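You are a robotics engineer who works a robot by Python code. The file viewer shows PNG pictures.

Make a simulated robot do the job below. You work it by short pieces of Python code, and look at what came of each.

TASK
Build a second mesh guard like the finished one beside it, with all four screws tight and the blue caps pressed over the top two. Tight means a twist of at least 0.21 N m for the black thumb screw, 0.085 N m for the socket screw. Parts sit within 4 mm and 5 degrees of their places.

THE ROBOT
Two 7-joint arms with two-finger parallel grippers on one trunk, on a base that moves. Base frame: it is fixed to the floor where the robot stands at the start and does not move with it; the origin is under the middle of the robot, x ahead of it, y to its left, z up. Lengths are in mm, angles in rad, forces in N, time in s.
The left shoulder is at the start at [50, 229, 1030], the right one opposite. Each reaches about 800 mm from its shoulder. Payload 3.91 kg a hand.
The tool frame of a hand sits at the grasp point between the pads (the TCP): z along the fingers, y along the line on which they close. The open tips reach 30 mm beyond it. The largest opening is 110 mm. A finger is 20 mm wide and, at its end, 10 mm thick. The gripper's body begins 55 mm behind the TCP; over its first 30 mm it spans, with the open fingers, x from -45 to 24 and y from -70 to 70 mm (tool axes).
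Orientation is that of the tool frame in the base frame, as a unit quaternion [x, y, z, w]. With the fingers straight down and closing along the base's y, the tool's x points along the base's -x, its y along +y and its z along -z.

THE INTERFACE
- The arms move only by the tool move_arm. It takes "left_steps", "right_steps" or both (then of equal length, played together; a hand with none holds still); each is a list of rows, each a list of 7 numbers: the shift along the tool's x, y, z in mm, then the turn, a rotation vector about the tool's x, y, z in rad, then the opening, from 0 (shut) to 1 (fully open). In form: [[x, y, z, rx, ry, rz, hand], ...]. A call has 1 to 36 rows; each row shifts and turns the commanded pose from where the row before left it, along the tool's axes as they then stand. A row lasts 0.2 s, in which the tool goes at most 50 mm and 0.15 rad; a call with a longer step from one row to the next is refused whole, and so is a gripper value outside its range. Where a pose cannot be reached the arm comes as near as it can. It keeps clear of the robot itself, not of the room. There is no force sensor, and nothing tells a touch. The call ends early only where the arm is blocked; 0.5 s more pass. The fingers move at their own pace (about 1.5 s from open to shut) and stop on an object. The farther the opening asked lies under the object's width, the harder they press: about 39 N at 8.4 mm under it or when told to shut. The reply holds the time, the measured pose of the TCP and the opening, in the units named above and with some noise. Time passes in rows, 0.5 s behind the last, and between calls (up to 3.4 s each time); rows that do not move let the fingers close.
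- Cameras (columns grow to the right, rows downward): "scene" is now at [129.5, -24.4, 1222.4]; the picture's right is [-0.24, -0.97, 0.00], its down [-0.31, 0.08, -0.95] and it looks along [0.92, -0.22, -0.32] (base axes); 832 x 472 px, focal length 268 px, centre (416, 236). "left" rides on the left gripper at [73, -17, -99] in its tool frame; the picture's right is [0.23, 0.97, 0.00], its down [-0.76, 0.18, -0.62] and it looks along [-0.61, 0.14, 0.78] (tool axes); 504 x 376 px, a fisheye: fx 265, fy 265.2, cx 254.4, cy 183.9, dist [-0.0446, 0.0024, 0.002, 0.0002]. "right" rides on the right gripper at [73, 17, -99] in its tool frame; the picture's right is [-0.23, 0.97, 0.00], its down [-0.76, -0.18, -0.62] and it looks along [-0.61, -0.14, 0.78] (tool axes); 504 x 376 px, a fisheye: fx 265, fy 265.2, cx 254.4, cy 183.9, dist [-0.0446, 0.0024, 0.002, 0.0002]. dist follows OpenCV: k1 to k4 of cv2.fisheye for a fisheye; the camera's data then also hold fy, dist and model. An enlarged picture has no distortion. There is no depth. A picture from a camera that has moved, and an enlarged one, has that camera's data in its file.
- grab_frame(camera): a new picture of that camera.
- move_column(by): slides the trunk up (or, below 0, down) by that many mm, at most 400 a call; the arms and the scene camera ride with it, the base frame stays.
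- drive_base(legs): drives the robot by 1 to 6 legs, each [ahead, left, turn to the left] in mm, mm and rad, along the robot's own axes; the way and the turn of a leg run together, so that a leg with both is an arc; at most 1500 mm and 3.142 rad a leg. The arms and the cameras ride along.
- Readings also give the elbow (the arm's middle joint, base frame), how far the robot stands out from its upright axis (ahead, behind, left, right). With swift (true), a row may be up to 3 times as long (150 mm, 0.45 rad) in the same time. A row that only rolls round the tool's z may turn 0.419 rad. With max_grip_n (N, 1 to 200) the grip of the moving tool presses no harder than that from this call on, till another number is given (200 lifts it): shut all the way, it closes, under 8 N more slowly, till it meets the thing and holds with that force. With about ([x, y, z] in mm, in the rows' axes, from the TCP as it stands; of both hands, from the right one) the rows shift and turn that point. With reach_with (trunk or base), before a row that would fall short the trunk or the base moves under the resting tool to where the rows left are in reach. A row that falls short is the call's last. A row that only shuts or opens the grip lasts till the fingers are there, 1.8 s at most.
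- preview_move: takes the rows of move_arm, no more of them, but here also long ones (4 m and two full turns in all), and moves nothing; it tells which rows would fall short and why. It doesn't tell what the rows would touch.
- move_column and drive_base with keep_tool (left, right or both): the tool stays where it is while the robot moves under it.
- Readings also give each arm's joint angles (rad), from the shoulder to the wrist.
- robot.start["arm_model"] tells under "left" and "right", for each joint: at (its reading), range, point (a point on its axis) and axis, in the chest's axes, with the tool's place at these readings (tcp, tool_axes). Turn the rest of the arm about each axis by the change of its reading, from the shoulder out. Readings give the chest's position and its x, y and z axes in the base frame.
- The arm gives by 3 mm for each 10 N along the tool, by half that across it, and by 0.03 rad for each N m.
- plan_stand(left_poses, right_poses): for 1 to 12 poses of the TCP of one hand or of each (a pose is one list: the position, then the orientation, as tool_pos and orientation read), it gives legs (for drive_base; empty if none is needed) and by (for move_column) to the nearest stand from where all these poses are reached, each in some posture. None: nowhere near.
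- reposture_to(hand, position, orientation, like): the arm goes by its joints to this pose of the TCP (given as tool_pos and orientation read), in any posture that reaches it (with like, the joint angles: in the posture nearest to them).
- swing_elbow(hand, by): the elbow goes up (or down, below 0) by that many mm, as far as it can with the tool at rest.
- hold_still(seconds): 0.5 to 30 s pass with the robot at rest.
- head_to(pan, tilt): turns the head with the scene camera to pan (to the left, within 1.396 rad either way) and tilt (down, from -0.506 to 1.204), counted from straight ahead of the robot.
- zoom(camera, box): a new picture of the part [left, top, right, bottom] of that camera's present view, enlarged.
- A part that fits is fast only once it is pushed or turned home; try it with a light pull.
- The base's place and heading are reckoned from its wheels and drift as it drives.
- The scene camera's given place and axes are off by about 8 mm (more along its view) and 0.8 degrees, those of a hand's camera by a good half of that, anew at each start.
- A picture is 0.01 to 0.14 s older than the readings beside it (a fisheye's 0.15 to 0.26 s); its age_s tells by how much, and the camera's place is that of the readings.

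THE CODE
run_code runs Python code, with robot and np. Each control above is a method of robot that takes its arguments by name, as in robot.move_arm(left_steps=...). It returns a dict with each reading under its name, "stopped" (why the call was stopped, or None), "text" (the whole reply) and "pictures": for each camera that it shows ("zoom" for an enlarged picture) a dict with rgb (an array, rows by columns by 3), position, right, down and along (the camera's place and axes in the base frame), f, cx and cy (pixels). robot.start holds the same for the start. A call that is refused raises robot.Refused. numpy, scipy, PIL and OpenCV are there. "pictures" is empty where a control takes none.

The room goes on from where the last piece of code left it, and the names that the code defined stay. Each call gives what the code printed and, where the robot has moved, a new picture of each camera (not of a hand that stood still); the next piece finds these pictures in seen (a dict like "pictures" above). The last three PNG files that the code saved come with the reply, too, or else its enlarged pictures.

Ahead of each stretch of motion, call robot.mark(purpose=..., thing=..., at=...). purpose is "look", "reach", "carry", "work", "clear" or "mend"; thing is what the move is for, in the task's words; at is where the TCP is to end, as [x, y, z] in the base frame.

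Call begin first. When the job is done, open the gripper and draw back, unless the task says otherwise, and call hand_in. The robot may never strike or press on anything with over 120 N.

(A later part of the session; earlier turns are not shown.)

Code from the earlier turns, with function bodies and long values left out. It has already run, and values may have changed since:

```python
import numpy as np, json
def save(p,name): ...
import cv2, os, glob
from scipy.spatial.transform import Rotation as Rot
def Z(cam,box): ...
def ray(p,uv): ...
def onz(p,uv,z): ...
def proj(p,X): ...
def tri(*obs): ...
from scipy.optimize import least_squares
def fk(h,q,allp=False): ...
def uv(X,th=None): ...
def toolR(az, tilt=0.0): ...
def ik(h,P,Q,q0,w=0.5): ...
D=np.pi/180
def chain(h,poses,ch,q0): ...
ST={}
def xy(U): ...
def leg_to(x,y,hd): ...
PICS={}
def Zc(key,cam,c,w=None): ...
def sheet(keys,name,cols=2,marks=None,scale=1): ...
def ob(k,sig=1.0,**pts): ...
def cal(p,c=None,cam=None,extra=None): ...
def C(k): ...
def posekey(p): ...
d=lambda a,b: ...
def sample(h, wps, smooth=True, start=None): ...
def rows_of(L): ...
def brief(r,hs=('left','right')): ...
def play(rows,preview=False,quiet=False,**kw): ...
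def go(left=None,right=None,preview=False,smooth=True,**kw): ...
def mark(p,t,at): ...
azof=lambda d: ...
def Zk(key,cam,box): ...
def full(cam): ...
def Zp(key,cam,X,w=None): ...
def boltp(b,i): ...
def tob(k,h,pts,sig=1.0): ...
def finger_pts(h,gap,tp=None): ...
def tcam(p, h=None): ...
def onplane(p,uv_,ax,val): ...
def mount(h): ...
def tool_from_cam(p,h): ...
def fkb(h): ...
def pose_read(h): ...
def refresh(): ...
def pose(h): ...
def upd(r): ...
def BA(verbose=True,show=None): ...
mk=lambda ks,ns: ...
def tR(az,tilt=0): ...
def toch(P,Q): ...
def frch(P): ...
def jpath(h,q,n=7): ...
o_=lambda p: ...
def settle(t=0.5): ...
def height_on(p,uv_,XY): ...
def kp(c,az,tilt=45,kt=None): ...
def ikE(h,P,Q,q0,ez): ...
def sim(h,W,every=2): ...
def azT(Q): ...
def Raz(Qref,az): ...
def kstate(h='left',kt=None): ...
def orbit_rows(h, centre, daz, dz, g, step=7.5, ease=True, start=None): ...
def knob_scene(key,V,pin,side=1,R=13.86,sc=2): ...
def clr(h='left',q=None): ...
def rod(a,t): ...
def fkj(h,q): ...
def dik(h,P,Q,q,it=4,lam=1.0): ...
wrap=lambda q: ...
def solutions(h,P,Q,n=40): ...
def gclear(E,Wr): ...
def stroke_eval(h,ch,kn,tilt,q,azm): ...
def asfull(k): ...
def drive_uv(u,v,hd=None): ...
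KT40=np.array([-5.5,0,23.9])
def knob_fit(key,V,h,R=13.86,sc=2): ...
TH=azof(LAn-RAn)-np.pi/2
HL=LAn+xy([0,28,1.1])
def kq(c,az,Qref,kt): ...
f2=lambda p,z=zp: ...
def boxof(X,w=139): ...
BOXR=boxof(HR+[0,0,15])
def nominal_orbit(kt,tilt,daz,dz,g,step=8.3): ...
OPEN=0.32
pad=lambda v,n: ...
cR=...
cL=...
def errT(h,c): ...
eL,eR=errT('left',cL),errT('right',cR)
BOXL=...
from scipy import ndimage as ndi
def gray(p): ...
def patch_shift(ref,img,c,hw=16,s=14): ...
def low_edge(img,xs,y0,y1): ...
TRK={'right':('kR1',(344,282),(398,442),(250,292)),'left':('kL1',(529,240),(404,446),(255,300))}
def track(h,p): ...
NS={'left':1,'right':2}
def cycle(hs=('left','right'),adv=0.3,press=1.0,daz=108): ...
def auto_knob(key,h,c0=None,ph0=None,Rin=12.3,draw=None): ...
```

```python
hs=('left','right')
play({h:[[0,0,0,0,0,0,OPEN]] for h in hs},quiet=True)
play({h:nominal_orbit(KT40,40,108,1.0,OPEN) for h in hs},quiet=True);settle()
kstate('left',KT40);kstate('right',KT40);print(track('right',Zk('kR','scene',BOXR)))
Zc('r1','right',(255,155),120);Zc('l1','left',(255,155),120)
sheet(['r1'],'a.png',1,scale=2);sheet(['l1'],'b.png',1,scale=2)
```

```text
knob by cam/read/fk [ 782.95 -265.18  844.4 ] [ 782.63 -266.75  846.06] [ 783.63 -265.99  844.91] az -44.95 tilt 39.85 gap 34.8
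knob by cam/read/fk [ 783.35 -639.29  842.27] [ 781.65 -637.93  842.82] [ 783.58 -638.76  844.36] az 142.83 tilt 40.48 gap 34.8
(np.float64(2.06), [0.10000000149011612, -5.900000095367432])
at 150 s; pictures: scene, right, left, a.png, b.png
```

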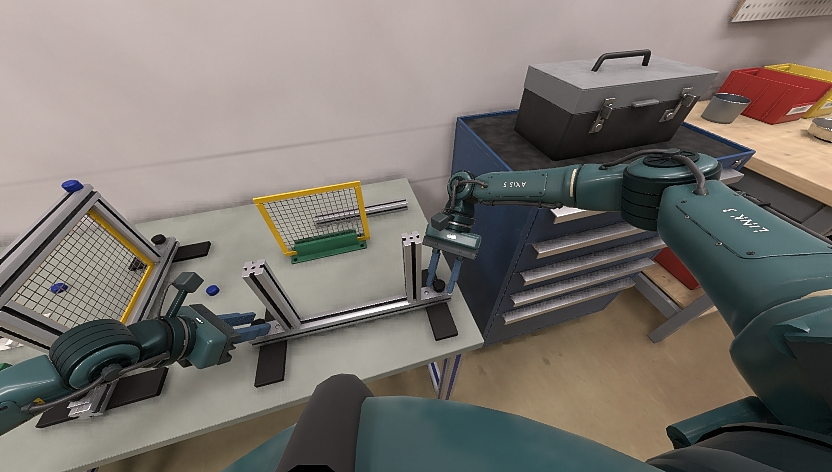

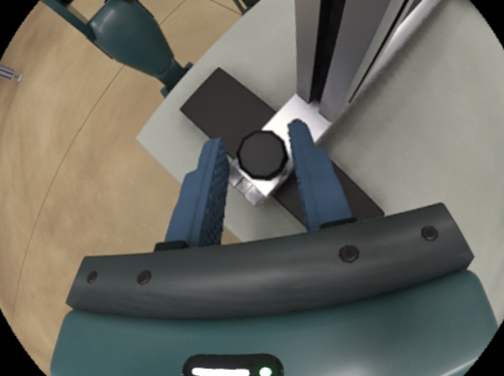

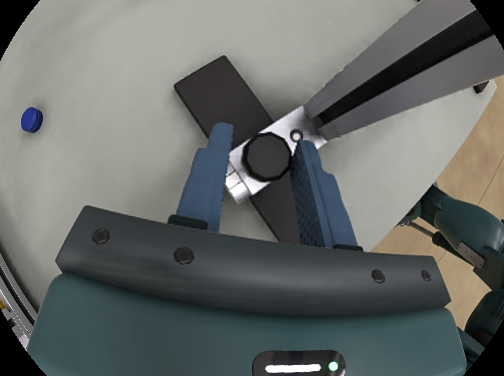

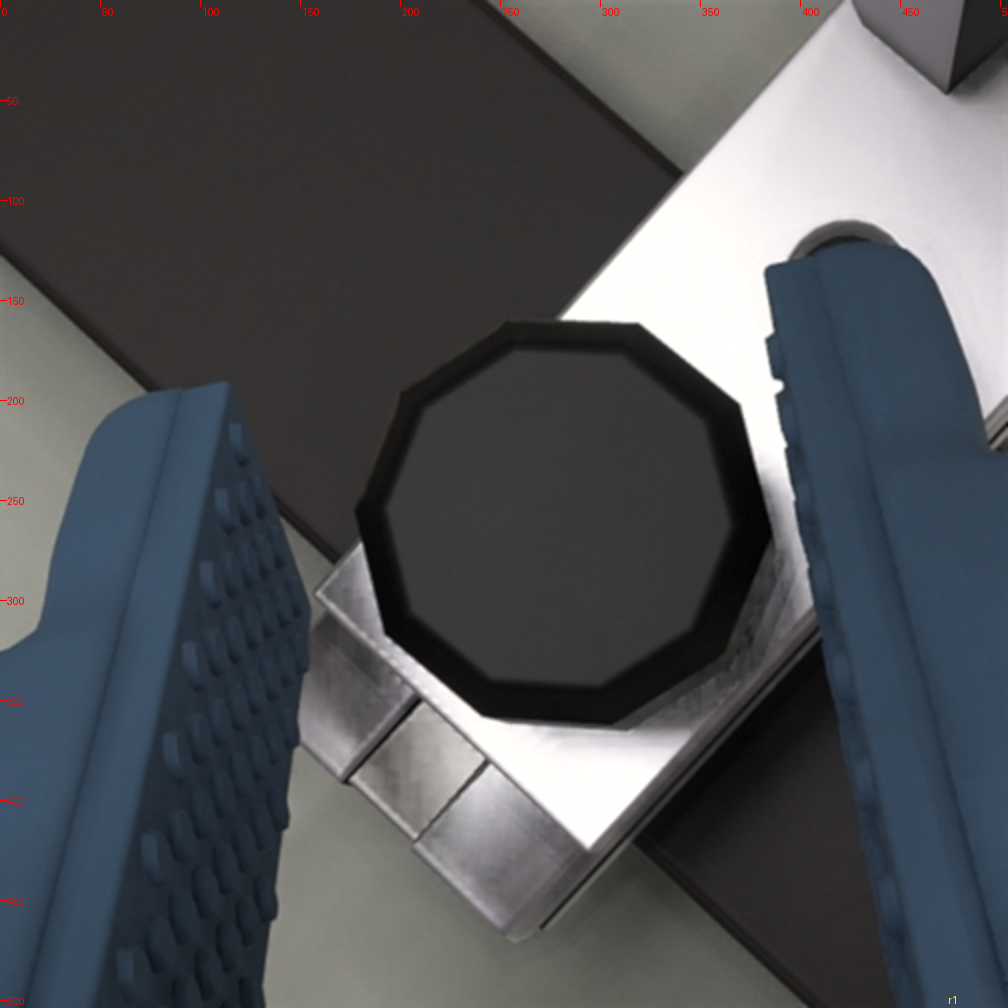

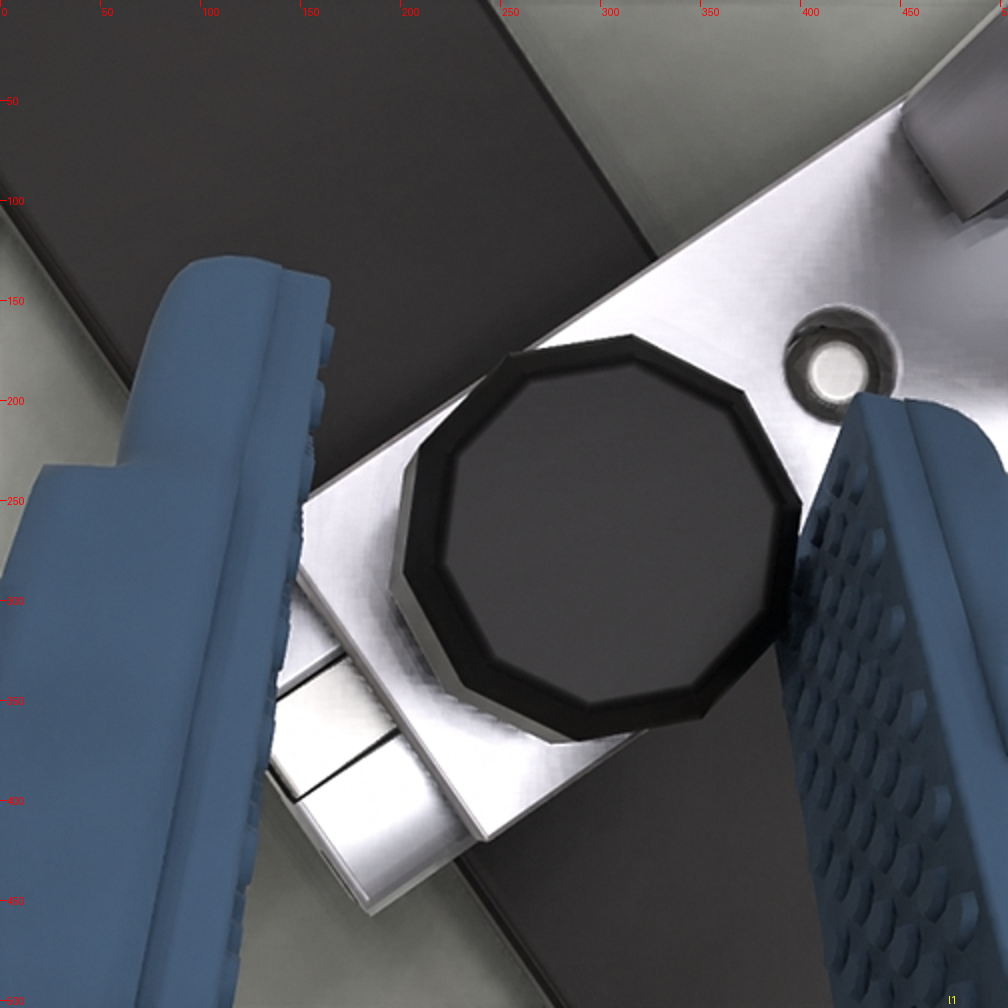

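```python
def integ(P,Q,rows,dp=None,dr=None,mode=0):
    for r_ in rows:
        d_=np.array(r_[:3]);w=np.array(r_[3:6])
        if dp is not None: d_=np.round(d_,dp)
        if dr is not None: w=np.round(w,dr)
        P=P+Q@Rot.from_rotvec(w*mode).as_matrix()@d_;Q=Q@Rot.from_rotvec(w).as_matrix()
    return P,Q
Q=tR(-45,40);P=-Q@KT40
cyc=nominal_orbit(KT40,40,-108,-1.3,0)+nominal_orbit(KT40,40,108,1.0,0);print(cyc[3],cyc[17])
for dp,dr,mode in((None,None,0),(1,3,0),(1,2,0),(2,3,0),(0,2,0),(None,None,0.5),(None,None,1)):
    P1,Q1=integ(P,Q,cyc*4,dp,dr,mode);print(dp,dr,mode,uv(P1+Q1@KT40),azT(Q1))
cR,phR=knob_fit('r1',[(508,321),(638,324),(741,406),(772,537),(717,660),(609,724),(479,714),(385,634),(356,510),(403,394)],'right')
cL,phL=knob_fit('l1',[(510,353),(632,334),(744,391),(801,505),(701,716),(577,739),(464,686),(404,571),(417,447)],'left')
print(errT('left',cL),errT('right',cR))
```

```text
[0.018, -1.497, 0.136, -0.08654, -0.0, 0.10314, 0.0] [0.123, 1.497, 0.01, 0.08654, -0.0, -0.10314, 0.0]
None None 0 [ 0.   -0.   -1.19] -44.99999999999983
1 3 0 [ 0.41  2.73 -1.23] -44.99999999999994
1 2 0 [ 0.38  2.69 -0.94] -44.99999999999994
2 3 0 [ 0.01 -0.04 -1.36] -44.99999999999994
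0 2 0 [0.98 6.38 0.12] -44.99999999999994
None None 0.5 [-1.48 -9.35 -1.19] -44.99999999999983
None None 1 [ -2.96 -18.65  -1.19] -44.99999999999983
knob [ 783.56 -636.91  842.16] vertex az 2.2 in tool [-4.6   2.03 24.81] rel az 3.4 rms 0.18
knob [ 782.13 -268.72  843.85] vertex az 29.6 in tool [-4.37  3.08 25.55] rel az 2.6 rms 0.14
[1.13 3.08 1.65] [0.9  2.03 0.91]
at 150 s; pictures: none, as the robot has not moved
```

```python
def qrows(L,start=None):
    P,Q=start if start is not None else L[0][:2];out=[]
    for b in L[1:]:
        d_=np.round(Q.T@(b[0]-P),1);w=np.round(Rot.from_matrix(Q.T@b[1]).as_rotvec(),3)
        out.append([float(x) for x in d_]+[float(x) for x in w]+[float(b[2])]);P=P+Q@d_;Q=Q@Rot.from_rotvec(w).as_matrix()
    return out,(P,Q)
def rows_of(L): return qrows(L)[0]
CMD={};CEN={};AZ0={}
def orbit_to(h,az0,az1,z0,z1,g,tilt=40,kt=None,step=8.3):
    kt=KT40 if kt is None else kt
    n=max(1,int(np.ceil(abs(az1-az0)/step)));w=np.r_[0.5,np.ones(n-1),0.5] if n>=3 else np.ones(n);s=np.cumsum(w)/w.sum()
    L=[None]+[(lambda R:(np.r_[CEN[h][:2],z0+(z1-z0)*t]-R@kt,R,g))(tR(az0+(az1-az0)*t,tilt)) for t in s]
    rows,CMD[h]=qrows(L,CMD[h]);return rows
CEN['left']=cL.copy();CEN['right']=cR.copy();CEN['left'][2]=843.8;CEN['right'][2]=842.6
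AZ0={'left':-42.6,'right':146.0}
for h in hs: CMD[h]=pose(h)
play({h:orbit_to(h,AZ0[h],AZ0[h],CEN[h][2],CEN[h][2],OPEN) for h in hs},quiet=True)
SW=108.7
def turn(hs,press=0.8,adv=0.3):
    r=play({h:[[0,0,0,0,0,0,0]] for h in hs},quiet=True)
    out={'gap0':[ST[h+'_finger_gap'] for h in hs]}
    if 'right' in hs: out['R']=float(track('right',Zk('kR','scene',BOXR))[0])
    r=play({h:orbit_to(h,AZ0[h],AZ0[h]-SW,CEN[h][2],CEN[h][2]-adv-press,0) for h in hs},quiet=True)
    for h in hs: NS[h]+=1;CEN[h][2]-=adv
    if 'left' in hs: out['L']=float(track('left',Zk('kL','scene',BOXL))[0])
    print(NS,out,'gap',[ST[h+'_finger_gap'] for h in hs],'knob',[uv(pose(h)[0]+pose(h)[1]@KT40).round(1).tolist() for h in hs],'az',[float(round(azT(pose(h)[1]),1)) for h in hs],'elbz',[ST[h+'_elbow'][2] for h in hs],'q5,6',[ST[h+'_joint angles'][4:6] for h in hs],'t',r['time_s'])
    return not r['stopped'] and 'short' not in r['text']
def back(hs,press=0.8):
    play({h:[[0,0,0,0,0,0,OPEN]] for h in hs},quiet=True)
    r=play({h:orbit_to(h,AZ0[h]-SW,AZ0[h],CEN[h][2]-press,CEN[h][2],OPEN) for h in hs},quiet=True)
    return not r['stopped'] and 'short' not in r['text']
mark('work','black thumb screws',pose('left')[0])
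for i in range(5):
    if not(turn(hs) and back(hs)): print('stop');break
settle();Zc('r1','right',(255,155),120);Zc('l1','left',(255,155),120)
sheet(['r1'],'a.png',1,scale=2);sheet(['l1'],'b.png',1,scale=2)
```

```text
{'left': 5, 'right': 6} {'gap0': [27.1, 27.0], 'R': 1.93, 'L': 2.16} gap [26.9, 27.1] knob [[782.1, -269.7, 844.2], [783.2, -637.1, 843.7]] az [-151.2, 37.3] elbz [1067.4, 1111.8] q5,6 [[-1.363, 1.796], [-2.651, 0.726]] t 154.8
{'left': 6, 'right': 7} {'gap0': [27.3, 27.1], 'R': 2.3, 'L': 2.39} gap [27.3, 27.1] knob [[782.8, -269.0, 843.1], [782.4, -635.7, 842.9]] az [-151.3, 37.3] elbz [1070.2, 1115.6] q5,6 [[-1.339, 1.784], [-2.653, 0.712]] t 164.3
{'left': 7, 'right': 8} {'gap0': [26.9, 27.0], 'R': 2.87, 'L': 3.69} gap [26.9, 27.0] knob [[781.6, -270.1, 843.8], [785.7, -636.3, 842.8]] az [-151.6, 37.6] elbz [1073.4, 1118.2] q5,6 [[-1.325, 1.768], [-2.656, 0.702]] t 173.1
{'left': 8, 'right': 9} {'gap0': [27.0, 26.6], 'R': 3.41, 'L': 3.61} gap [27.0, 26.7] knob [[782.4, -269.8, 843.2], [783.0, -635.4, 843.4]] az [-151.5, 37.5] elbz [1079.6, 1114.4] q5,6 [[-1.297, 1.749], [-2.658, 0.707]] t 181.6
{'left': 9, 'right': 10} {'gap0': [26.9, 26.9], 'R': 3.73, 'L': 3.89} gap [26.9, 26.9] knob [[782.3, -270.4, 843.5], [783.4, -636.3, 841.8]] az [-151.4, 37.4] elbz [1087.6, 1111.6] q5,6 [[-1.276, 1.731], [-2.656, 0.712]] t 190.3
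at 195 s; pictures: scene, right, left, a.png, b.png
```

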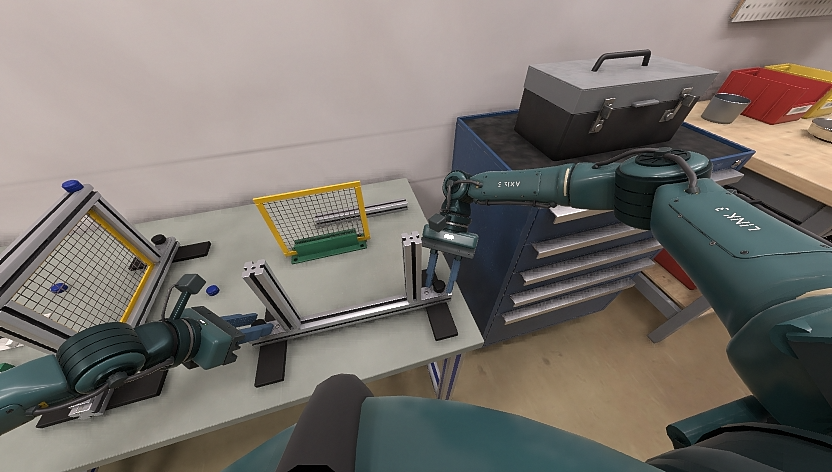

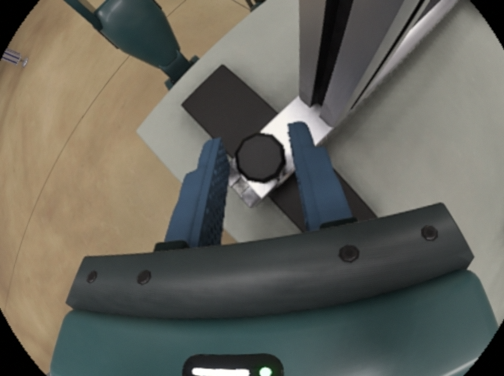

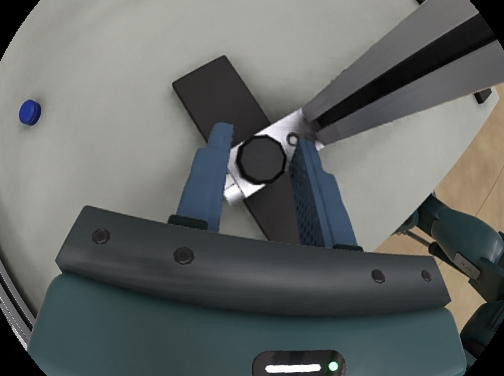

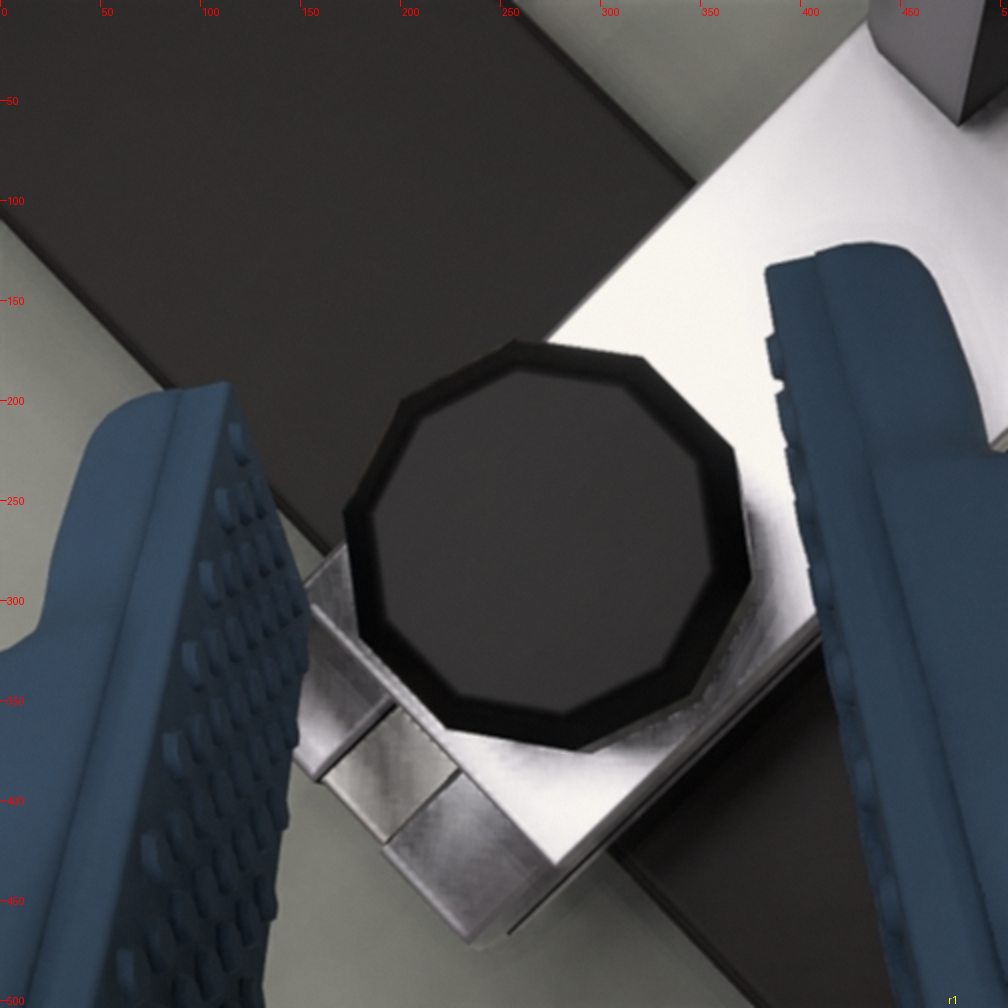

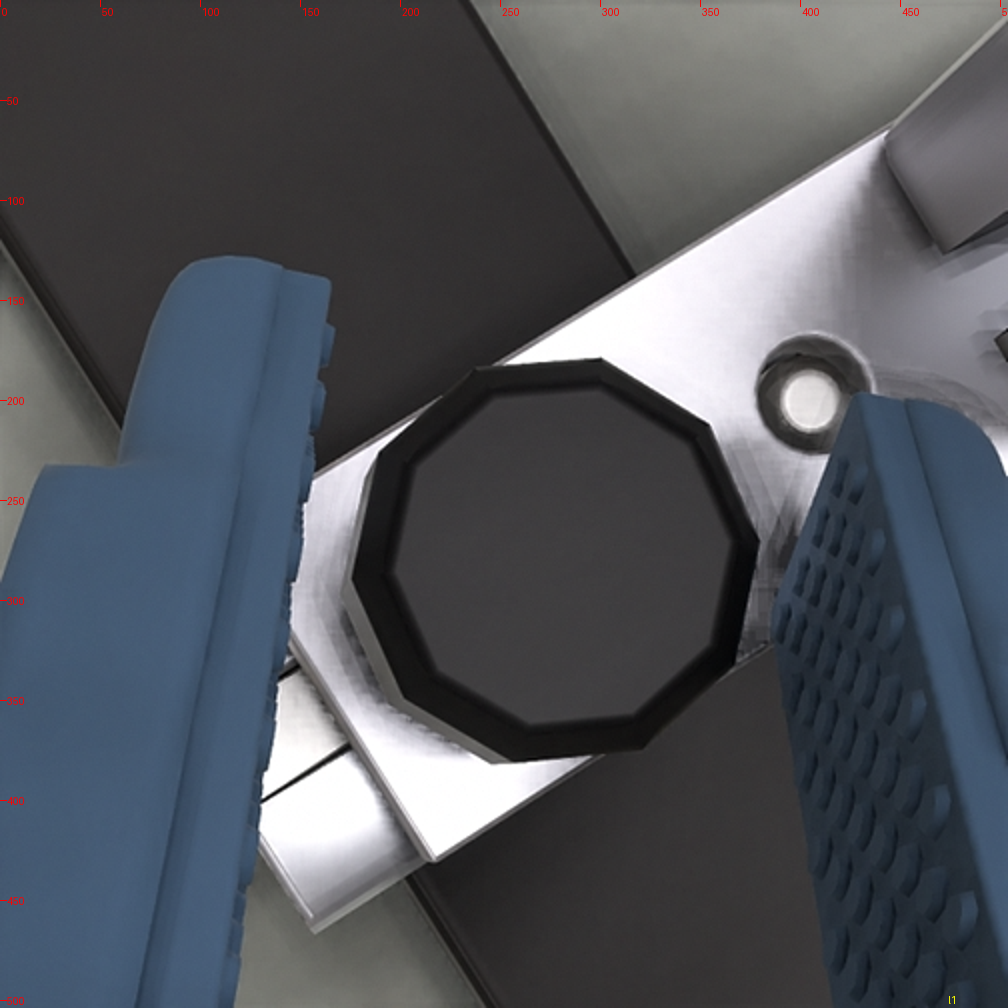

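```python
def knob_polar(key,h):
    p=PICS[key];q=C(key);P,Q=p['tool'][h];img=ndi.gaussian_filter(gray(p),1.0)
    c=P+Q@KT40+[0,0,7];A=np.arange(0,360,2)*D;Rr=np.arange(9.5,14.0,0.05)
    for it in range(4):
        X=c+np.stack([np.cos(A+TH)[:,None]*Rr,np.sin(A+TH)[:,None]*Rr,0*A[:,None]*Rr],-1)
        px=proj(q,X.reshape(-1,3));I=ndi.map_coordinates(img,[px[:,1],px[:,0]],order=1).reshape(len(A),-1)
        base=I[:,:8].mean(1,keepdims=True);below=I<0.78*base;k=below.argmax(1);ok=below.any(1);rr=Rr[k]
        M=np.stack([np.ones_like(A),np.cos(A),np.sin(A),np.cos(10*A),np.sin(10*A)],1)
        w=ok.copy()
        for _ in range(3):
            co=np.linalg.lstsq(M[w],rr[w],rcond=None)[0];w=ok&(np.abs(M@co-rr)<0.35)
        c=c+xy([co[1],co[2],0])
    ph=np.arctan2(co[4],co[3])/10/D
    return dict(off=np.round(Q.T@(c-[0,0,7]-P)-KT40,1).tolist(),rel=round(float((ph-azT(Q)+18)%36-18),1),az=round(float(ph%36),1),r=round(float(co[0]),2),amp=round(float(np.hypot(co[3],co[4])),2),inl=round(float(w.mean()),2))
print(knob_polar('l1','left'),knob_polar('r1','right'))
cR,phR=knob_fit('r1',[(516,339),(643,357),(736,451),(751,579),(688,695),(573,749),(445,728),(359,636),(343,513),(402,399)],'right')
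cL,phL=knob_fit('l1',[(478,368),(601,358),(709,424),(759,542),(734,666),(642,748),(516,761),(403,699),(353,577),(380,453)],'left')
print(errT('left',cL),errT('right',cR))
```

```text
{'off': [-0.1, 0.2, -0.1], 'rel': -1.9, 'az': 27.4, 'r': 10.99, 'amp': 0.22, 'inl': 1.0} {'off': [0.1, 0.7, 0.1], 'rel': -2.4, 'az': 35.7, 'r': 10.88, 'amp': 0.22, 'inl': 1.0}
knob [ 783.49 -634.83  841.43] vertex az 35.6 in tool [-5.78  0.72 24.45] rel az -2.5 rms 0.11
knob [ 783.65 -268.49  844.11] vertex az 27.3 in tool [-5.57  0.11 23.5 ] rel az -2.0 rms 0.10
[-0.07  0.11 -0.4 ] [-0.28  0.72  0.55]
at 195 s; pictures: none, as the robot has not moved
```

```python
SW=108.0
def kcheck(h):
    Zc('kk'+h,h,(255,155),120);return knob_polar('kk'+h,h)
def run_cycles(hs,n):
    for i in range(n):
        if not turn(hs): print('stop');return 'stop'
        ks={h:kcheck(h) for h in hs};print('    end',{h:(k['rel'],k['off'],k['r']) for h,k in ks.items()})
        if any(abs(ks[h]['rel'])>5 or ST[h+'_finger_gap']>27.5 for h in hs): return 'lag'
        if not back(hs): print('stop');return 'stop'
        ks={h:kcheck(h) for h in hs};print('    start',{h:(k['rel'],k['off'],k['r']) for h,k in ks.items()})
        if any(abs(ks[h]['rel'])>7 for h in hs): return 'phase'
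AZ0={'left':-44.0,'right':144.2}
print(run_cycles(hs,6))
```

```text
{'left': 10, 'right': 11} {'gap0': [26.8, 26.9], 'R': 4.11, 'L': 4.81} gap [26.8, 26.9] knob [[780.8, -269.9, 842.7], [782.9, -636.7, 842.2]] az [-152.0, 36.4] elbz [1090.3, 1110.7] q5,6 [[-1.236, 1.721], [-2.658, 0.738]] t 199.5
    end {'left': (-1.8, [-0.2, 0.1, -0.2], 10.98), 'right': (-2.3, [-0.0, -0.0, -0.0], 10.93)}
    start {'left': (-1.5, [-0.3, -0.3, -0.3], 10.97), 'right': (-2.1, [0.5, 0.6, 0.5], 10.94)}
{'left': 11, 'right': 12} {'gap0': [26.5, 26.6], 'R': 4.53, 'L': 5.61} gap [26.4, 26.6] knob [[781.6, -269.8, 842.1], [784.2, -636.8, 840.5]] az [-151.8, 36.5] elbz [1093.0, 1110.1] q5,6 [[-1.208, 1.696], [-2.667, 0.733]] t 208.1
    end {'left': (-2.0, [-0.1, 0.1, -0.1], 10.99), 'right': (-1.8, [0.2, -0.1, 0.2], 10.99)}
    start {'left': (-0.5, [-0.3, -0.0, -0.3], 11.01), 'right': (-0.8, [-0.0, 0.1, -0.0], 10.88)}
{'left': 12, 'right': 13} {'gap0': [27.1, 26.9], 'R': 5.02, 'L': 5.59} gap [27.0, 26.9] knob [[782.2, -270.3, 842.0], [782.9, -636.9, 839.4]] az [-151.9, 36.7] elbz [1101.1, 1109.0] q5,6 [[-1.194, 1.679], [-2.663, 0.726]] t 216.7
    end {'left': (-1.7, [-0.4, 0.1, -0.4], 10.99), 'right': (-1.8, [0.3, -0.0, 0.3], 10.95)}
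    start {'left': (-1.2, [-0.3, -1.1, -0.3], 11.04), 'right': (-1.1, [0.3, 0.6, 0.3], 10.93)}
{'left': 13, 'right': 14} {'gap0': [26.7, 26.5], 'R': 5.7, 'L': 6.06} gap [26.7, 26.5] knob [[783.3, -270.0, 842.8], [784.6, -635.4, 841.4]] az [-152.3, 36.3] elbz [1106.5, 1109.6] q5,6 [[-1.157, 1.658], [-2.672, 0.733]] t 225.2
    end {'left': (-1.4, [-0.3, 0.1, -0.2], 11.01), 'right': (-1.1, [0.2, -0.1, 0.2], 10.98)}
    start {'left': (-1.4, [-0.2, -0.1, -0.2], 11.0), 'right': (-1.5, [-0.0, 1.2, -0.0], 10.93)}
{'left': 14, 'right': 15} {'gap0': [27.0, 26.8], 'R': 6.04, 'L': 6.58} gap [26.9, 26.8] knob [[781.8, -268.8, 840.7], [783.3, -635.9, 840.6]] az [-151.9, 36.2] elbz [1113.6, 1108.0] q5,6 [[-1.115, 1.634], [-2.676, 0.74]] t 233.9
    end {'left': (-1.2, [-0.4, 0.1, -0.3], 10.99), 'right': (-1.5, [-0.3, -0.0, -0.2], 10.97)}
    start {'left': (-0.5, [0.1, -0.3, 0.1], 11.03), 'right': (-0.9, [0.5, 0.8, 0.4], 10.88)}
{'left': 15, 'right': 16} {'gap0': [27.0, 27.1], 'R': 6.54, 'L': 6.95} gap [27.0, 27.1] knob [[780.5, -268.7, 840.3], [784.3, -635.8, 839.3]] az [-152.1, 36.4] elbz [1120.2, 1110.6] q5,6 [[-1.08, 1.611], [-2.674, 0.733]] t 242.2
    end {'left': (-1.1, [-0.3, 0.1, -0.3], 11.01), 'right': (-1.5, [0.1, -0.0, 0.1], 10.96)}
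    start {'left': (-0.5, [0.2, -0.0, 0.2], 11.05), 'right': (-1.1, [0.1, 0.8, 0.1], 10.91)}
None
at 247 s; pictures: scene, 738_zoom.png, 745_zoom.png, 746_zoom.png
```

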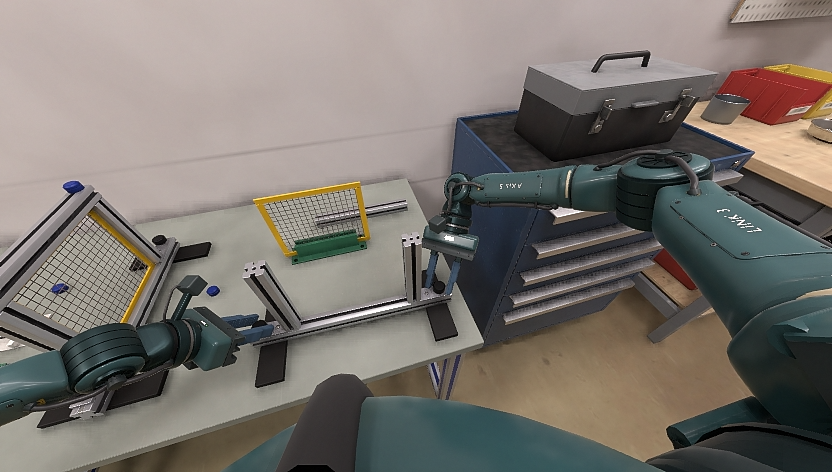

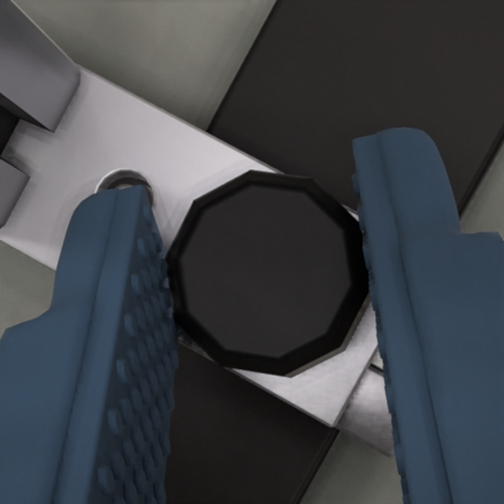

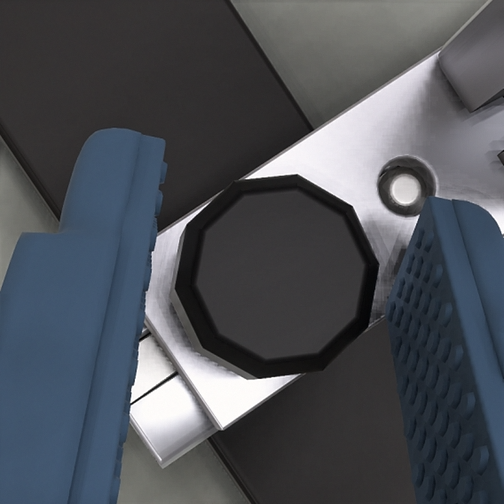

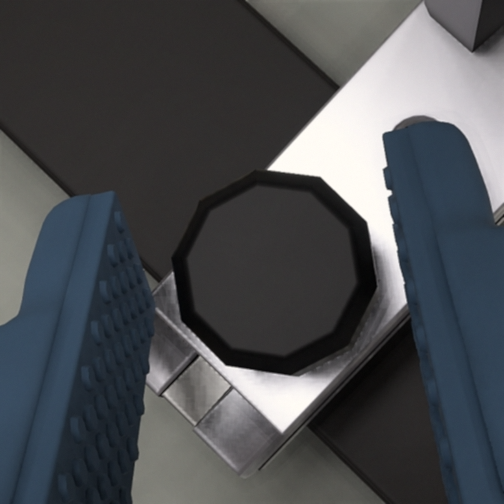

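```python
print(run_cycles(hs,3))
sheet(['kL','kR'],'a.png',2);sheet(['kkleft','kkright'],'b.png',2)
```

```text
{'left': 16, 'right': 17} {'gap0': [26.9, 26.9], 'R': 6.93, 'L': 7.52} gap [26.9, 25.5] knob [[782.0, -269.7, 840.5], [782.0, -636.8, 839.8]] az [-152.2, 36.8] elbz [1127.8, 1107.0] q5,6 [[-1.03, 1.587], [-2.656, 0.73]] t 251.2
    end {'left': (-0.7, [-0.0, 0.1, -0.0], 11.01), 'right': (-17.2, [0.8, -0.1, 0.7], 10.99)}
lag
at 251 s; pictures: scene, right, left, a.png, b.png
```

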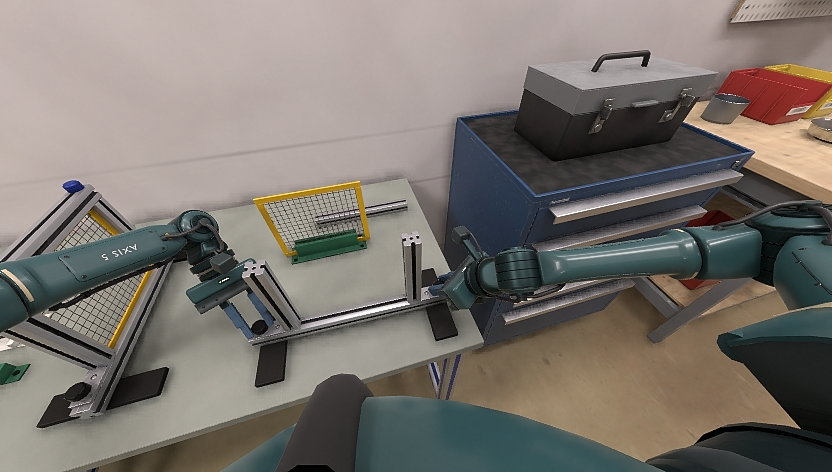

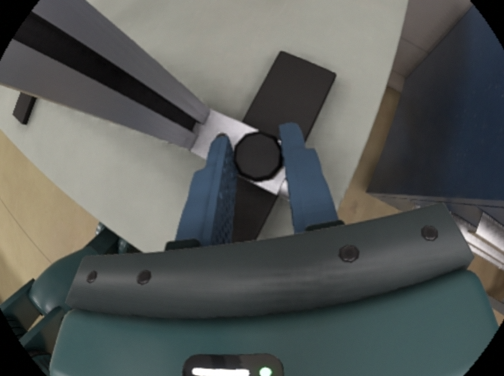

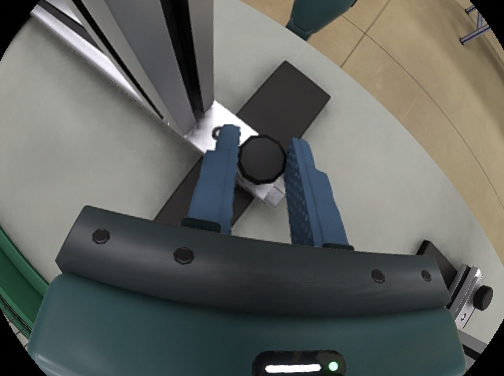

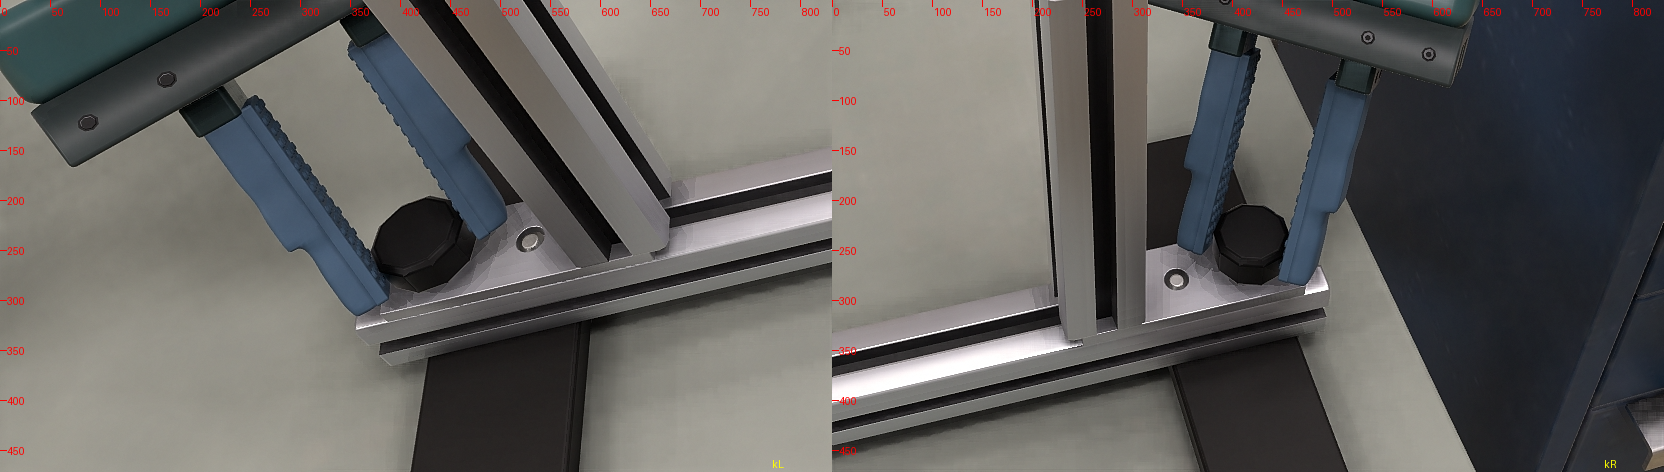

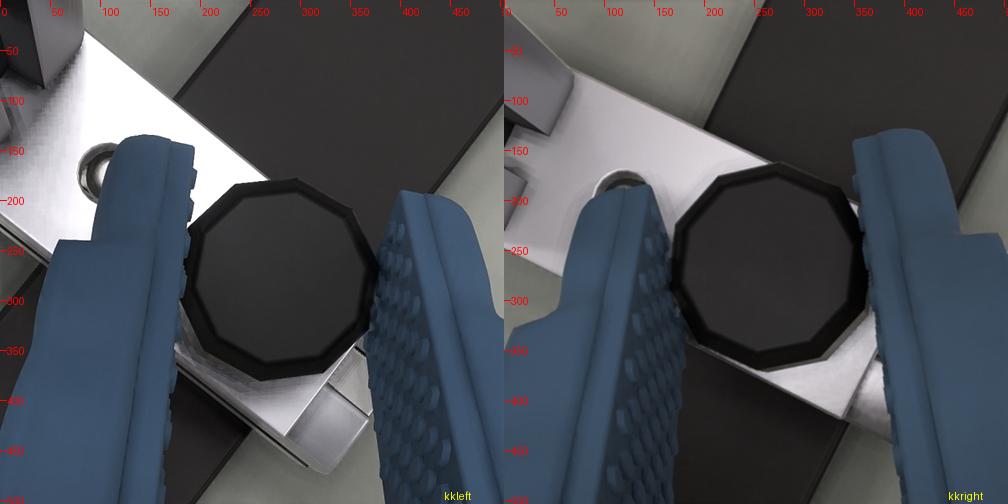

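```python
def rel_pose(pA,pB,zplane=827.0):
    # camera motion between two full fisheye pictures, from tracked background points (depth from rough planes)
    a=cv2.cvtColor(pA['rgb'],cv2.COLOR_RGB2GRAY);b=cv2.cvtColor(pB['rgb'],cv2.COLOR_RGB2GRAY)
    return a,b
def plate_yaw(key,h):
    # yaw of long straight bright/dark edges near the rail direction, in a top view at the plate's height, camera pose of a reference picture
    pass
def ortho(p,cen,z,half=45,res=0.1,q=None):
    q=q or cal(p);g=np.arange(-half,half,res);U_,V_=np.meshgrid(-g,-g,indexing='ij')
    X=np.array([cen[0],cen[1],z])+U_[...,None]*xy([1,0,0])+V_[...,None]*xy([0,1,0])
    px=proj(q,X.reshape(-1,3)).reshape(len(g),len(g),2).astype(np.float32)
    return cv2.remap(p['rgb'],px[...,0],px[...,1],cv2.INTER_LINEAR)
def spring(pA,pB,h):
    # rigid 2-D shift and turn of the bench between two pictures, both drawn with the first camera pose
    P,Q=pA['tool'][h];c=P+Q@KT40;q=cal(pA);A=ortho(pA,c,815,110,0.25,q);B=ortho(pB,c,815,110,0.25,q)
    ga,gb=[cv2.cvtColor(x,cv2.COLOR_RGB2GRAY).astype(np.float32) for x in(A,B)]
    blue=lambda I:(I[...,2].astype(int)-I[...,0]>12)|(I.sum(2)==0)
    yy,xx=np.mgrid[:A.shape[0],:A.shape[1]];m=~ndi.binary_dilation(blue(A)|blue(B),iterations=14)&(np.hypot(yy-440,xx-440)>95)
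    # keep only what lies ahead of the gripper's body
    g=np.arange(-110,110,0.25);X=np.array([c[0],c[1],815])+(-g)[:,None,None]*xy([1,0,0])+(-g)[None,:,None]*xy([0,1,0]);px=proj(q,X.reshape(-1,3)).reshape(880,880,2)
    m&=px[...,1]<205
    Wm=np.eye(2,3,dtype=np.float32);cc,Wm=cv2.findTransformECC(ga,gb,Wm,cv2.MOTION_EUCLIDEAN,(3,200,1e-7),m.astype(np.uint8),5)
    ang=np.arctan2(Wm[1,0],Wm[0,0]);sh=(Wm@[440,440,1]-440)*0.25
    return round(float(ang),4),sh.round(2),round(cc,3)
settle();A_=full('right');kstate('right',KT40);print(kcheck('right'))
play({h:[[0,0,0,0,0,0,OPEN]] for h in hs},quiet=True);settle();B_=full('right');kstate('right',KT40);print(kcheck('right'))
print(spring(A_,B_,'right'))
```

```text
knob by cam/read/fk [ 782.01 -636.85  839.75] [ 781.43 -636.47  840.49] [ 782.34 -636.56  840.73] az 36.71 tilt 40.11 gap 25.5
{'off': [0.8, -0.1, 0.7], 'rel': -17.2, 'az': 19.5, 'r': 10.99, 'amp': 0.21, 'inl': 1.0}
knob by cam/read/fk [ 784.72 -636.77  839.19] [ 783.11 -636.52  838.78] [ 782.59 -636.92  839.4 ] az 36.24 tilt 40.15 gap 35.0
{'off': [0.5, -1.1, 0.4], 'rel': -16.6, 'az': 19.7, 'r': 11.11, 'amp': 0.22, 'inl': 1.0}
(-0.0171, array([0.02, 0.8 ]), 0.998)
at 253 s; pictures: scene, right, left, 763_zoom.png, 771_zoom.png
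```

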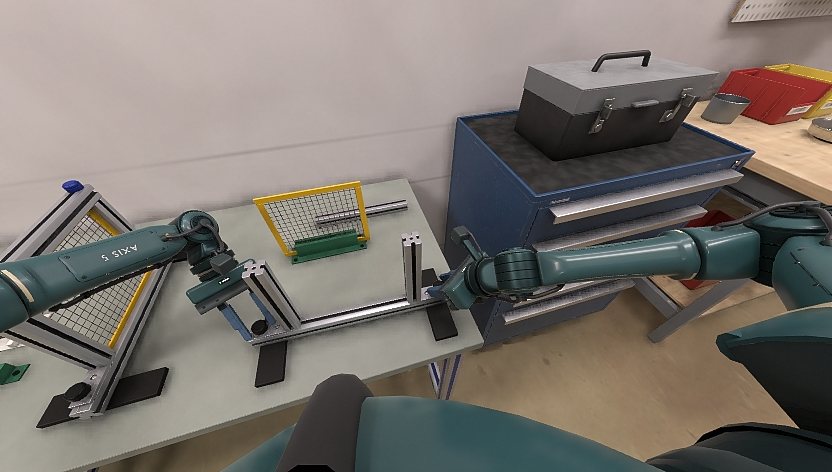

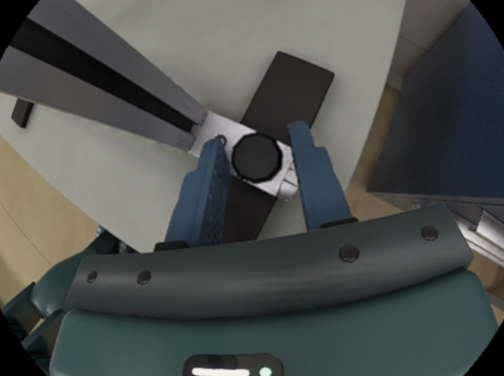

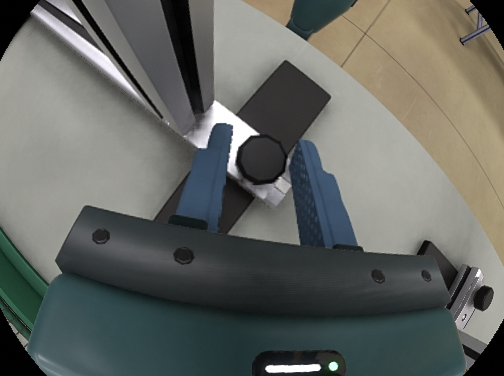

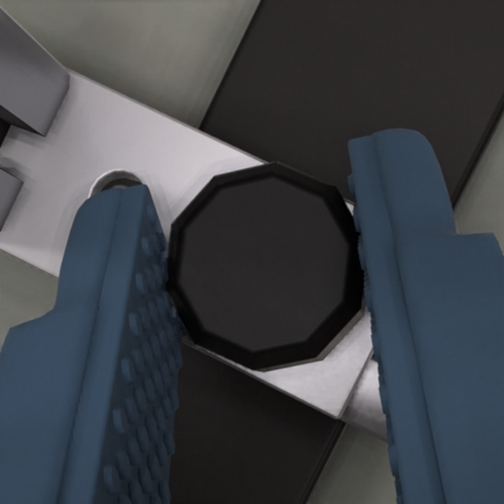

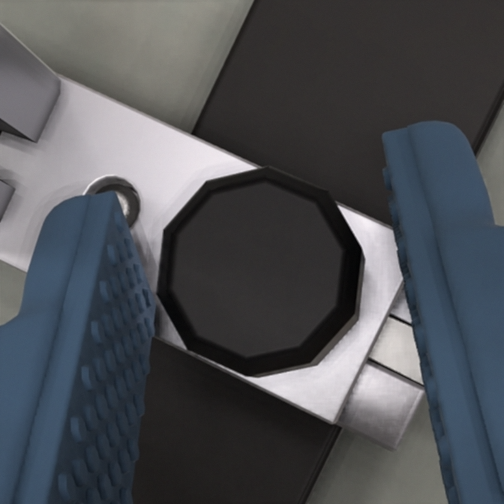

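```python
CEN['right'][2]+=0.2
play({'left':orbit_to('left',AZ0['left']-SW,AZ0['left'],CEN['left'][2]-0.8,CEN['left'][2],OPEN),'right':orbit_to('right',AZ0['right']-SW,91.7,CEN['right'][2]-1.0,CEN['right'][2],OPEN)},quiet=True)
print(kcheck('left'),kcheck('right'))
play({'left':[[0,0,0,0,0,0,0]]},quiet=True,max_grip_n=15)
play({'right':[[0,0,0,0,0,0,0]]},quiet=True,max_grip_n=28);settle()
k0=kcheck('right');print(k0);kstate('right',KT40)
play({'right':orbit_to('right',91.7,66.7,CEN['right'][2],CEN['right'][2]-0.3,0,step=4)},quiet=True);settle()
k1=kcheck('right');print(k1);kstate('right',KT40);print('cmd az',azT(CMD['right'][1]))
A_=full('right');sheet(['kkright'],'a.png',1)
```

```text
{'off': [0.4, -0.8, 0.3], 'rel': 0.5, 'az': 28.6, 'r': 11.06, 'amp': 0.23, 'inl': 1.0} {'off': [0.5, -0.1, 0.4], 'rel': -0.6, 'az': 19.5, 'r': 10.98, 'amp': 0.22, 'inl': 1.0}
{'off': [0.6, -0.1, 0.5], 'rel': -0.6, 'az': 19.5, 'r': 10.93, 'amp': 0.21, 'inl': 1.0}
knob by cam/read/fk [ 783.74 -636.24  839.68] [ 782.57 -636.31  840.19] [ 782.73 -636.62  840.43] az 92.09 tilt 39.63 gap 26.5
{'off': [0.4, -0.0, 0.4], 'rel': 13.9, 'az': 9.0, 'r': 10.95, 'amp': 0.21, 'inl': 1.0}
knob by cam/read/fk [ 782.79 -636.36  839.11] [ 781.71 -635.34  840.94] [ 783.4  -635.93  841.53] az 67.13 tilt 39.81 gap 26.0
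cmd az 66.69522617764045
at 261 s; pictures: scene, right, left, a.png
```

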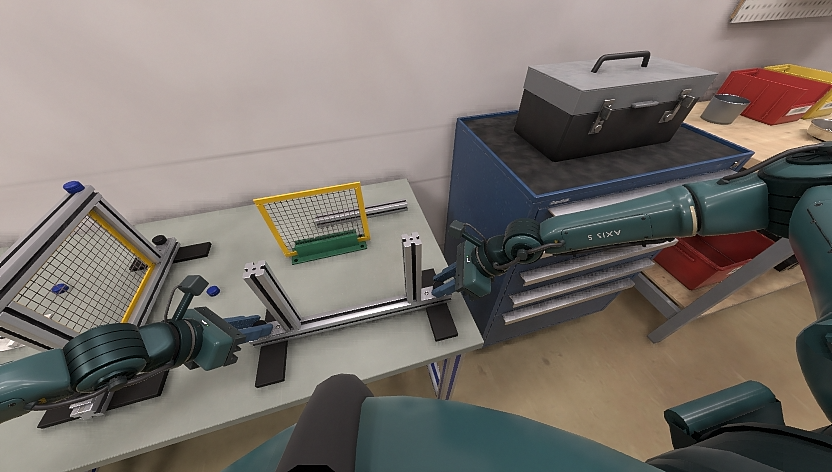

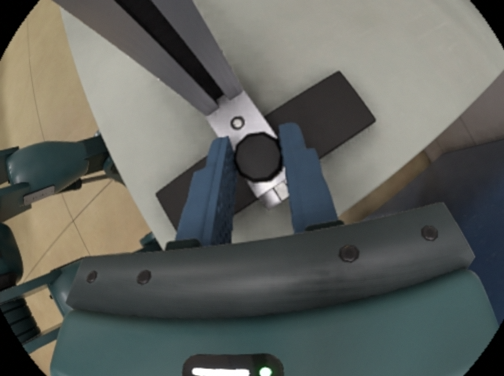

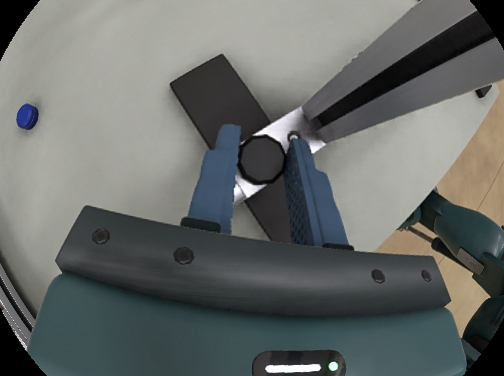

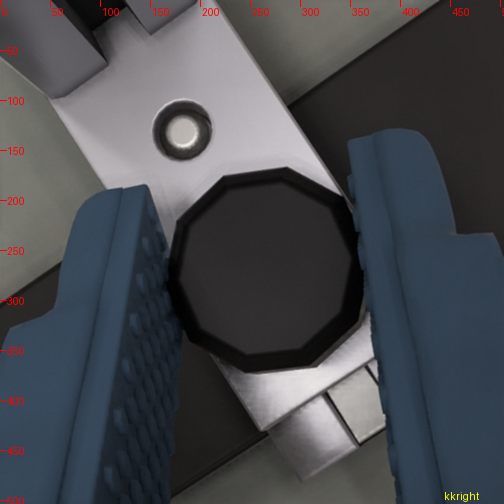

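```python
play({'left':[[0,0,0,0,0,0,0]]},quiet=True,max_grip_n=28)
mark('work','black thumb screw',pose('left')[0])
res=run_cycles(('left',),1);print(res)
if res is None:
    res=run_cycles(('left',),1);print(res)
settle();print(kcheck('left'),kcheck('right'));kstate('left',KT40)
sheet(['kkleft','kkright'],'a.png',2)
```

```text
{'left': 17, 'right': 17} {'gap0': [26.7], 'L': 7.73} gap [26.7] knob [[782.1, -268.2, 841.2]] az [-151.8] elbz [1136.6] q5,6 [[-0.977, 1.545]] t 265.1
    end {'left': (-4.7, [0.3, 0.1, 0.3], 11.02)}
    start {'left': (-0.0, [-0.5, -1.1, -0.4], 11.01)}
None
{'left': 18, 'right': 17} {'gap0': [26.7], 'L': 7.69} gap [26.8] knob [[781.5, -269.6, 839.4]] az [-151.3] elbz [1133.7] q5,6 [[-0.993, 1.552]] t 273.0
    end {'left': (-7.8, [-0.7, 0.2, -0.6], 11.03)}
lag
{'off': [-0.3, 0.2, -0.3], 'rel': -3.9, 'az': 24.5, 'r': 11.05, 'amp': 0.22, 'inl': 1.0} {'off': [0.4, -0.1, 0.3], 'rel': 14.3, 'az': 9.3, 'r': 10.94, 'amp': 0.21, 'inl': 1.0}
knob by cam/read/fk [ 781.26 -270.2   840.78] [ 782.89 -270.08  840.15] [ 782.68 -268.23  839.04] az -151.60 tilt 40.52 gap 26.7
at 273 s; pictures: scene, left, a.png
```

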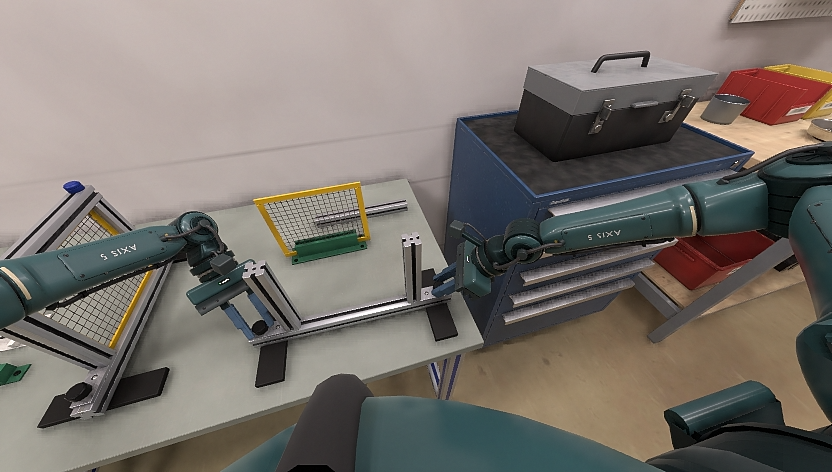

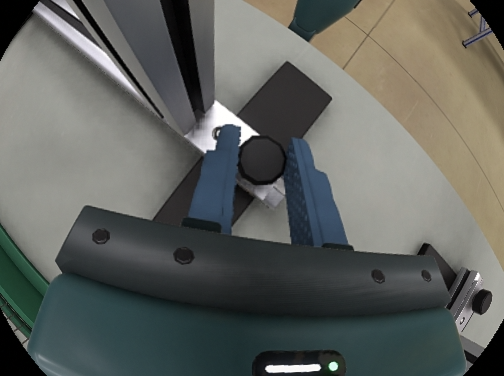

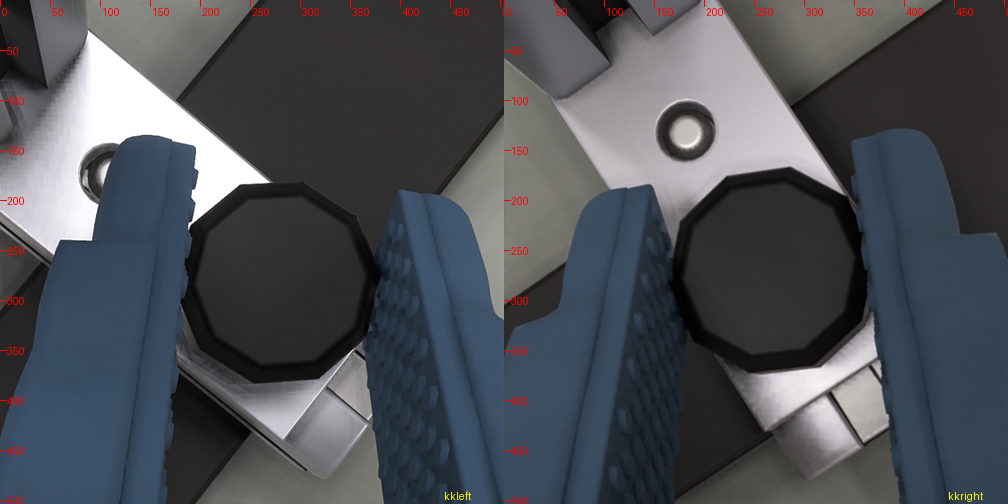

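```python
AL,AR=full('left'),full('right');a0=[azT(pose(h)[1]) for h in hs];a0r=[azT(pose_read(h)[1]) for h in hs]
mark('clear','black thumb screws',pose('left')[0])
play({h:[[0,0,0,0,0,0,0.36]] for h in hs},quiet=True);settle()
BL,BR=full('left'),full('right');print([round((azT(pose(h)[1])-a)*D,4) for h,a in zip(hs,a0)],[round((azT(pose_read(h)[1])-a)*D,4) for h,a in zip(hs,a0r)])
print(spring(AL,BL,'left'),spring(AR,BR,'right'),kcheck('left'),kcheck('right'))
Zk('kL','scene',BOXL);Zc('m1','scene',(315,222),150);Zc('m2','scene',(360,212),139)
sheet(['kL'],'a.png',1,scale=2);sheet(['m1'],'b.png',1,scale=2);sheet(['m2'],'c.png',1,scale=2)
```

```text
[np.float64(-0.0084), np.float64(-0.0003)] [np.float64(-0.0112), np.float64(0.0)]
(-0.0015, array([-0.01,  1.31]), 0.987) (-0.0002, array([-0.03, -0.  ]), 0.999) {'off': [0.4, 1.2, 0.3], 'rel': -3.1, 'az': 24.9, 'r': 11.17, 'amp': 0.22, 'inl': 1.0} {'off': [0.4, -0.1, 0.4], 'rel': 14.3, 'az': 9.2, 'r': 11.0, 'amp': 0.22, 'inl': 1.0}
at 275 s; pictures: scene, right, left, a.png, b.png, c.png
```

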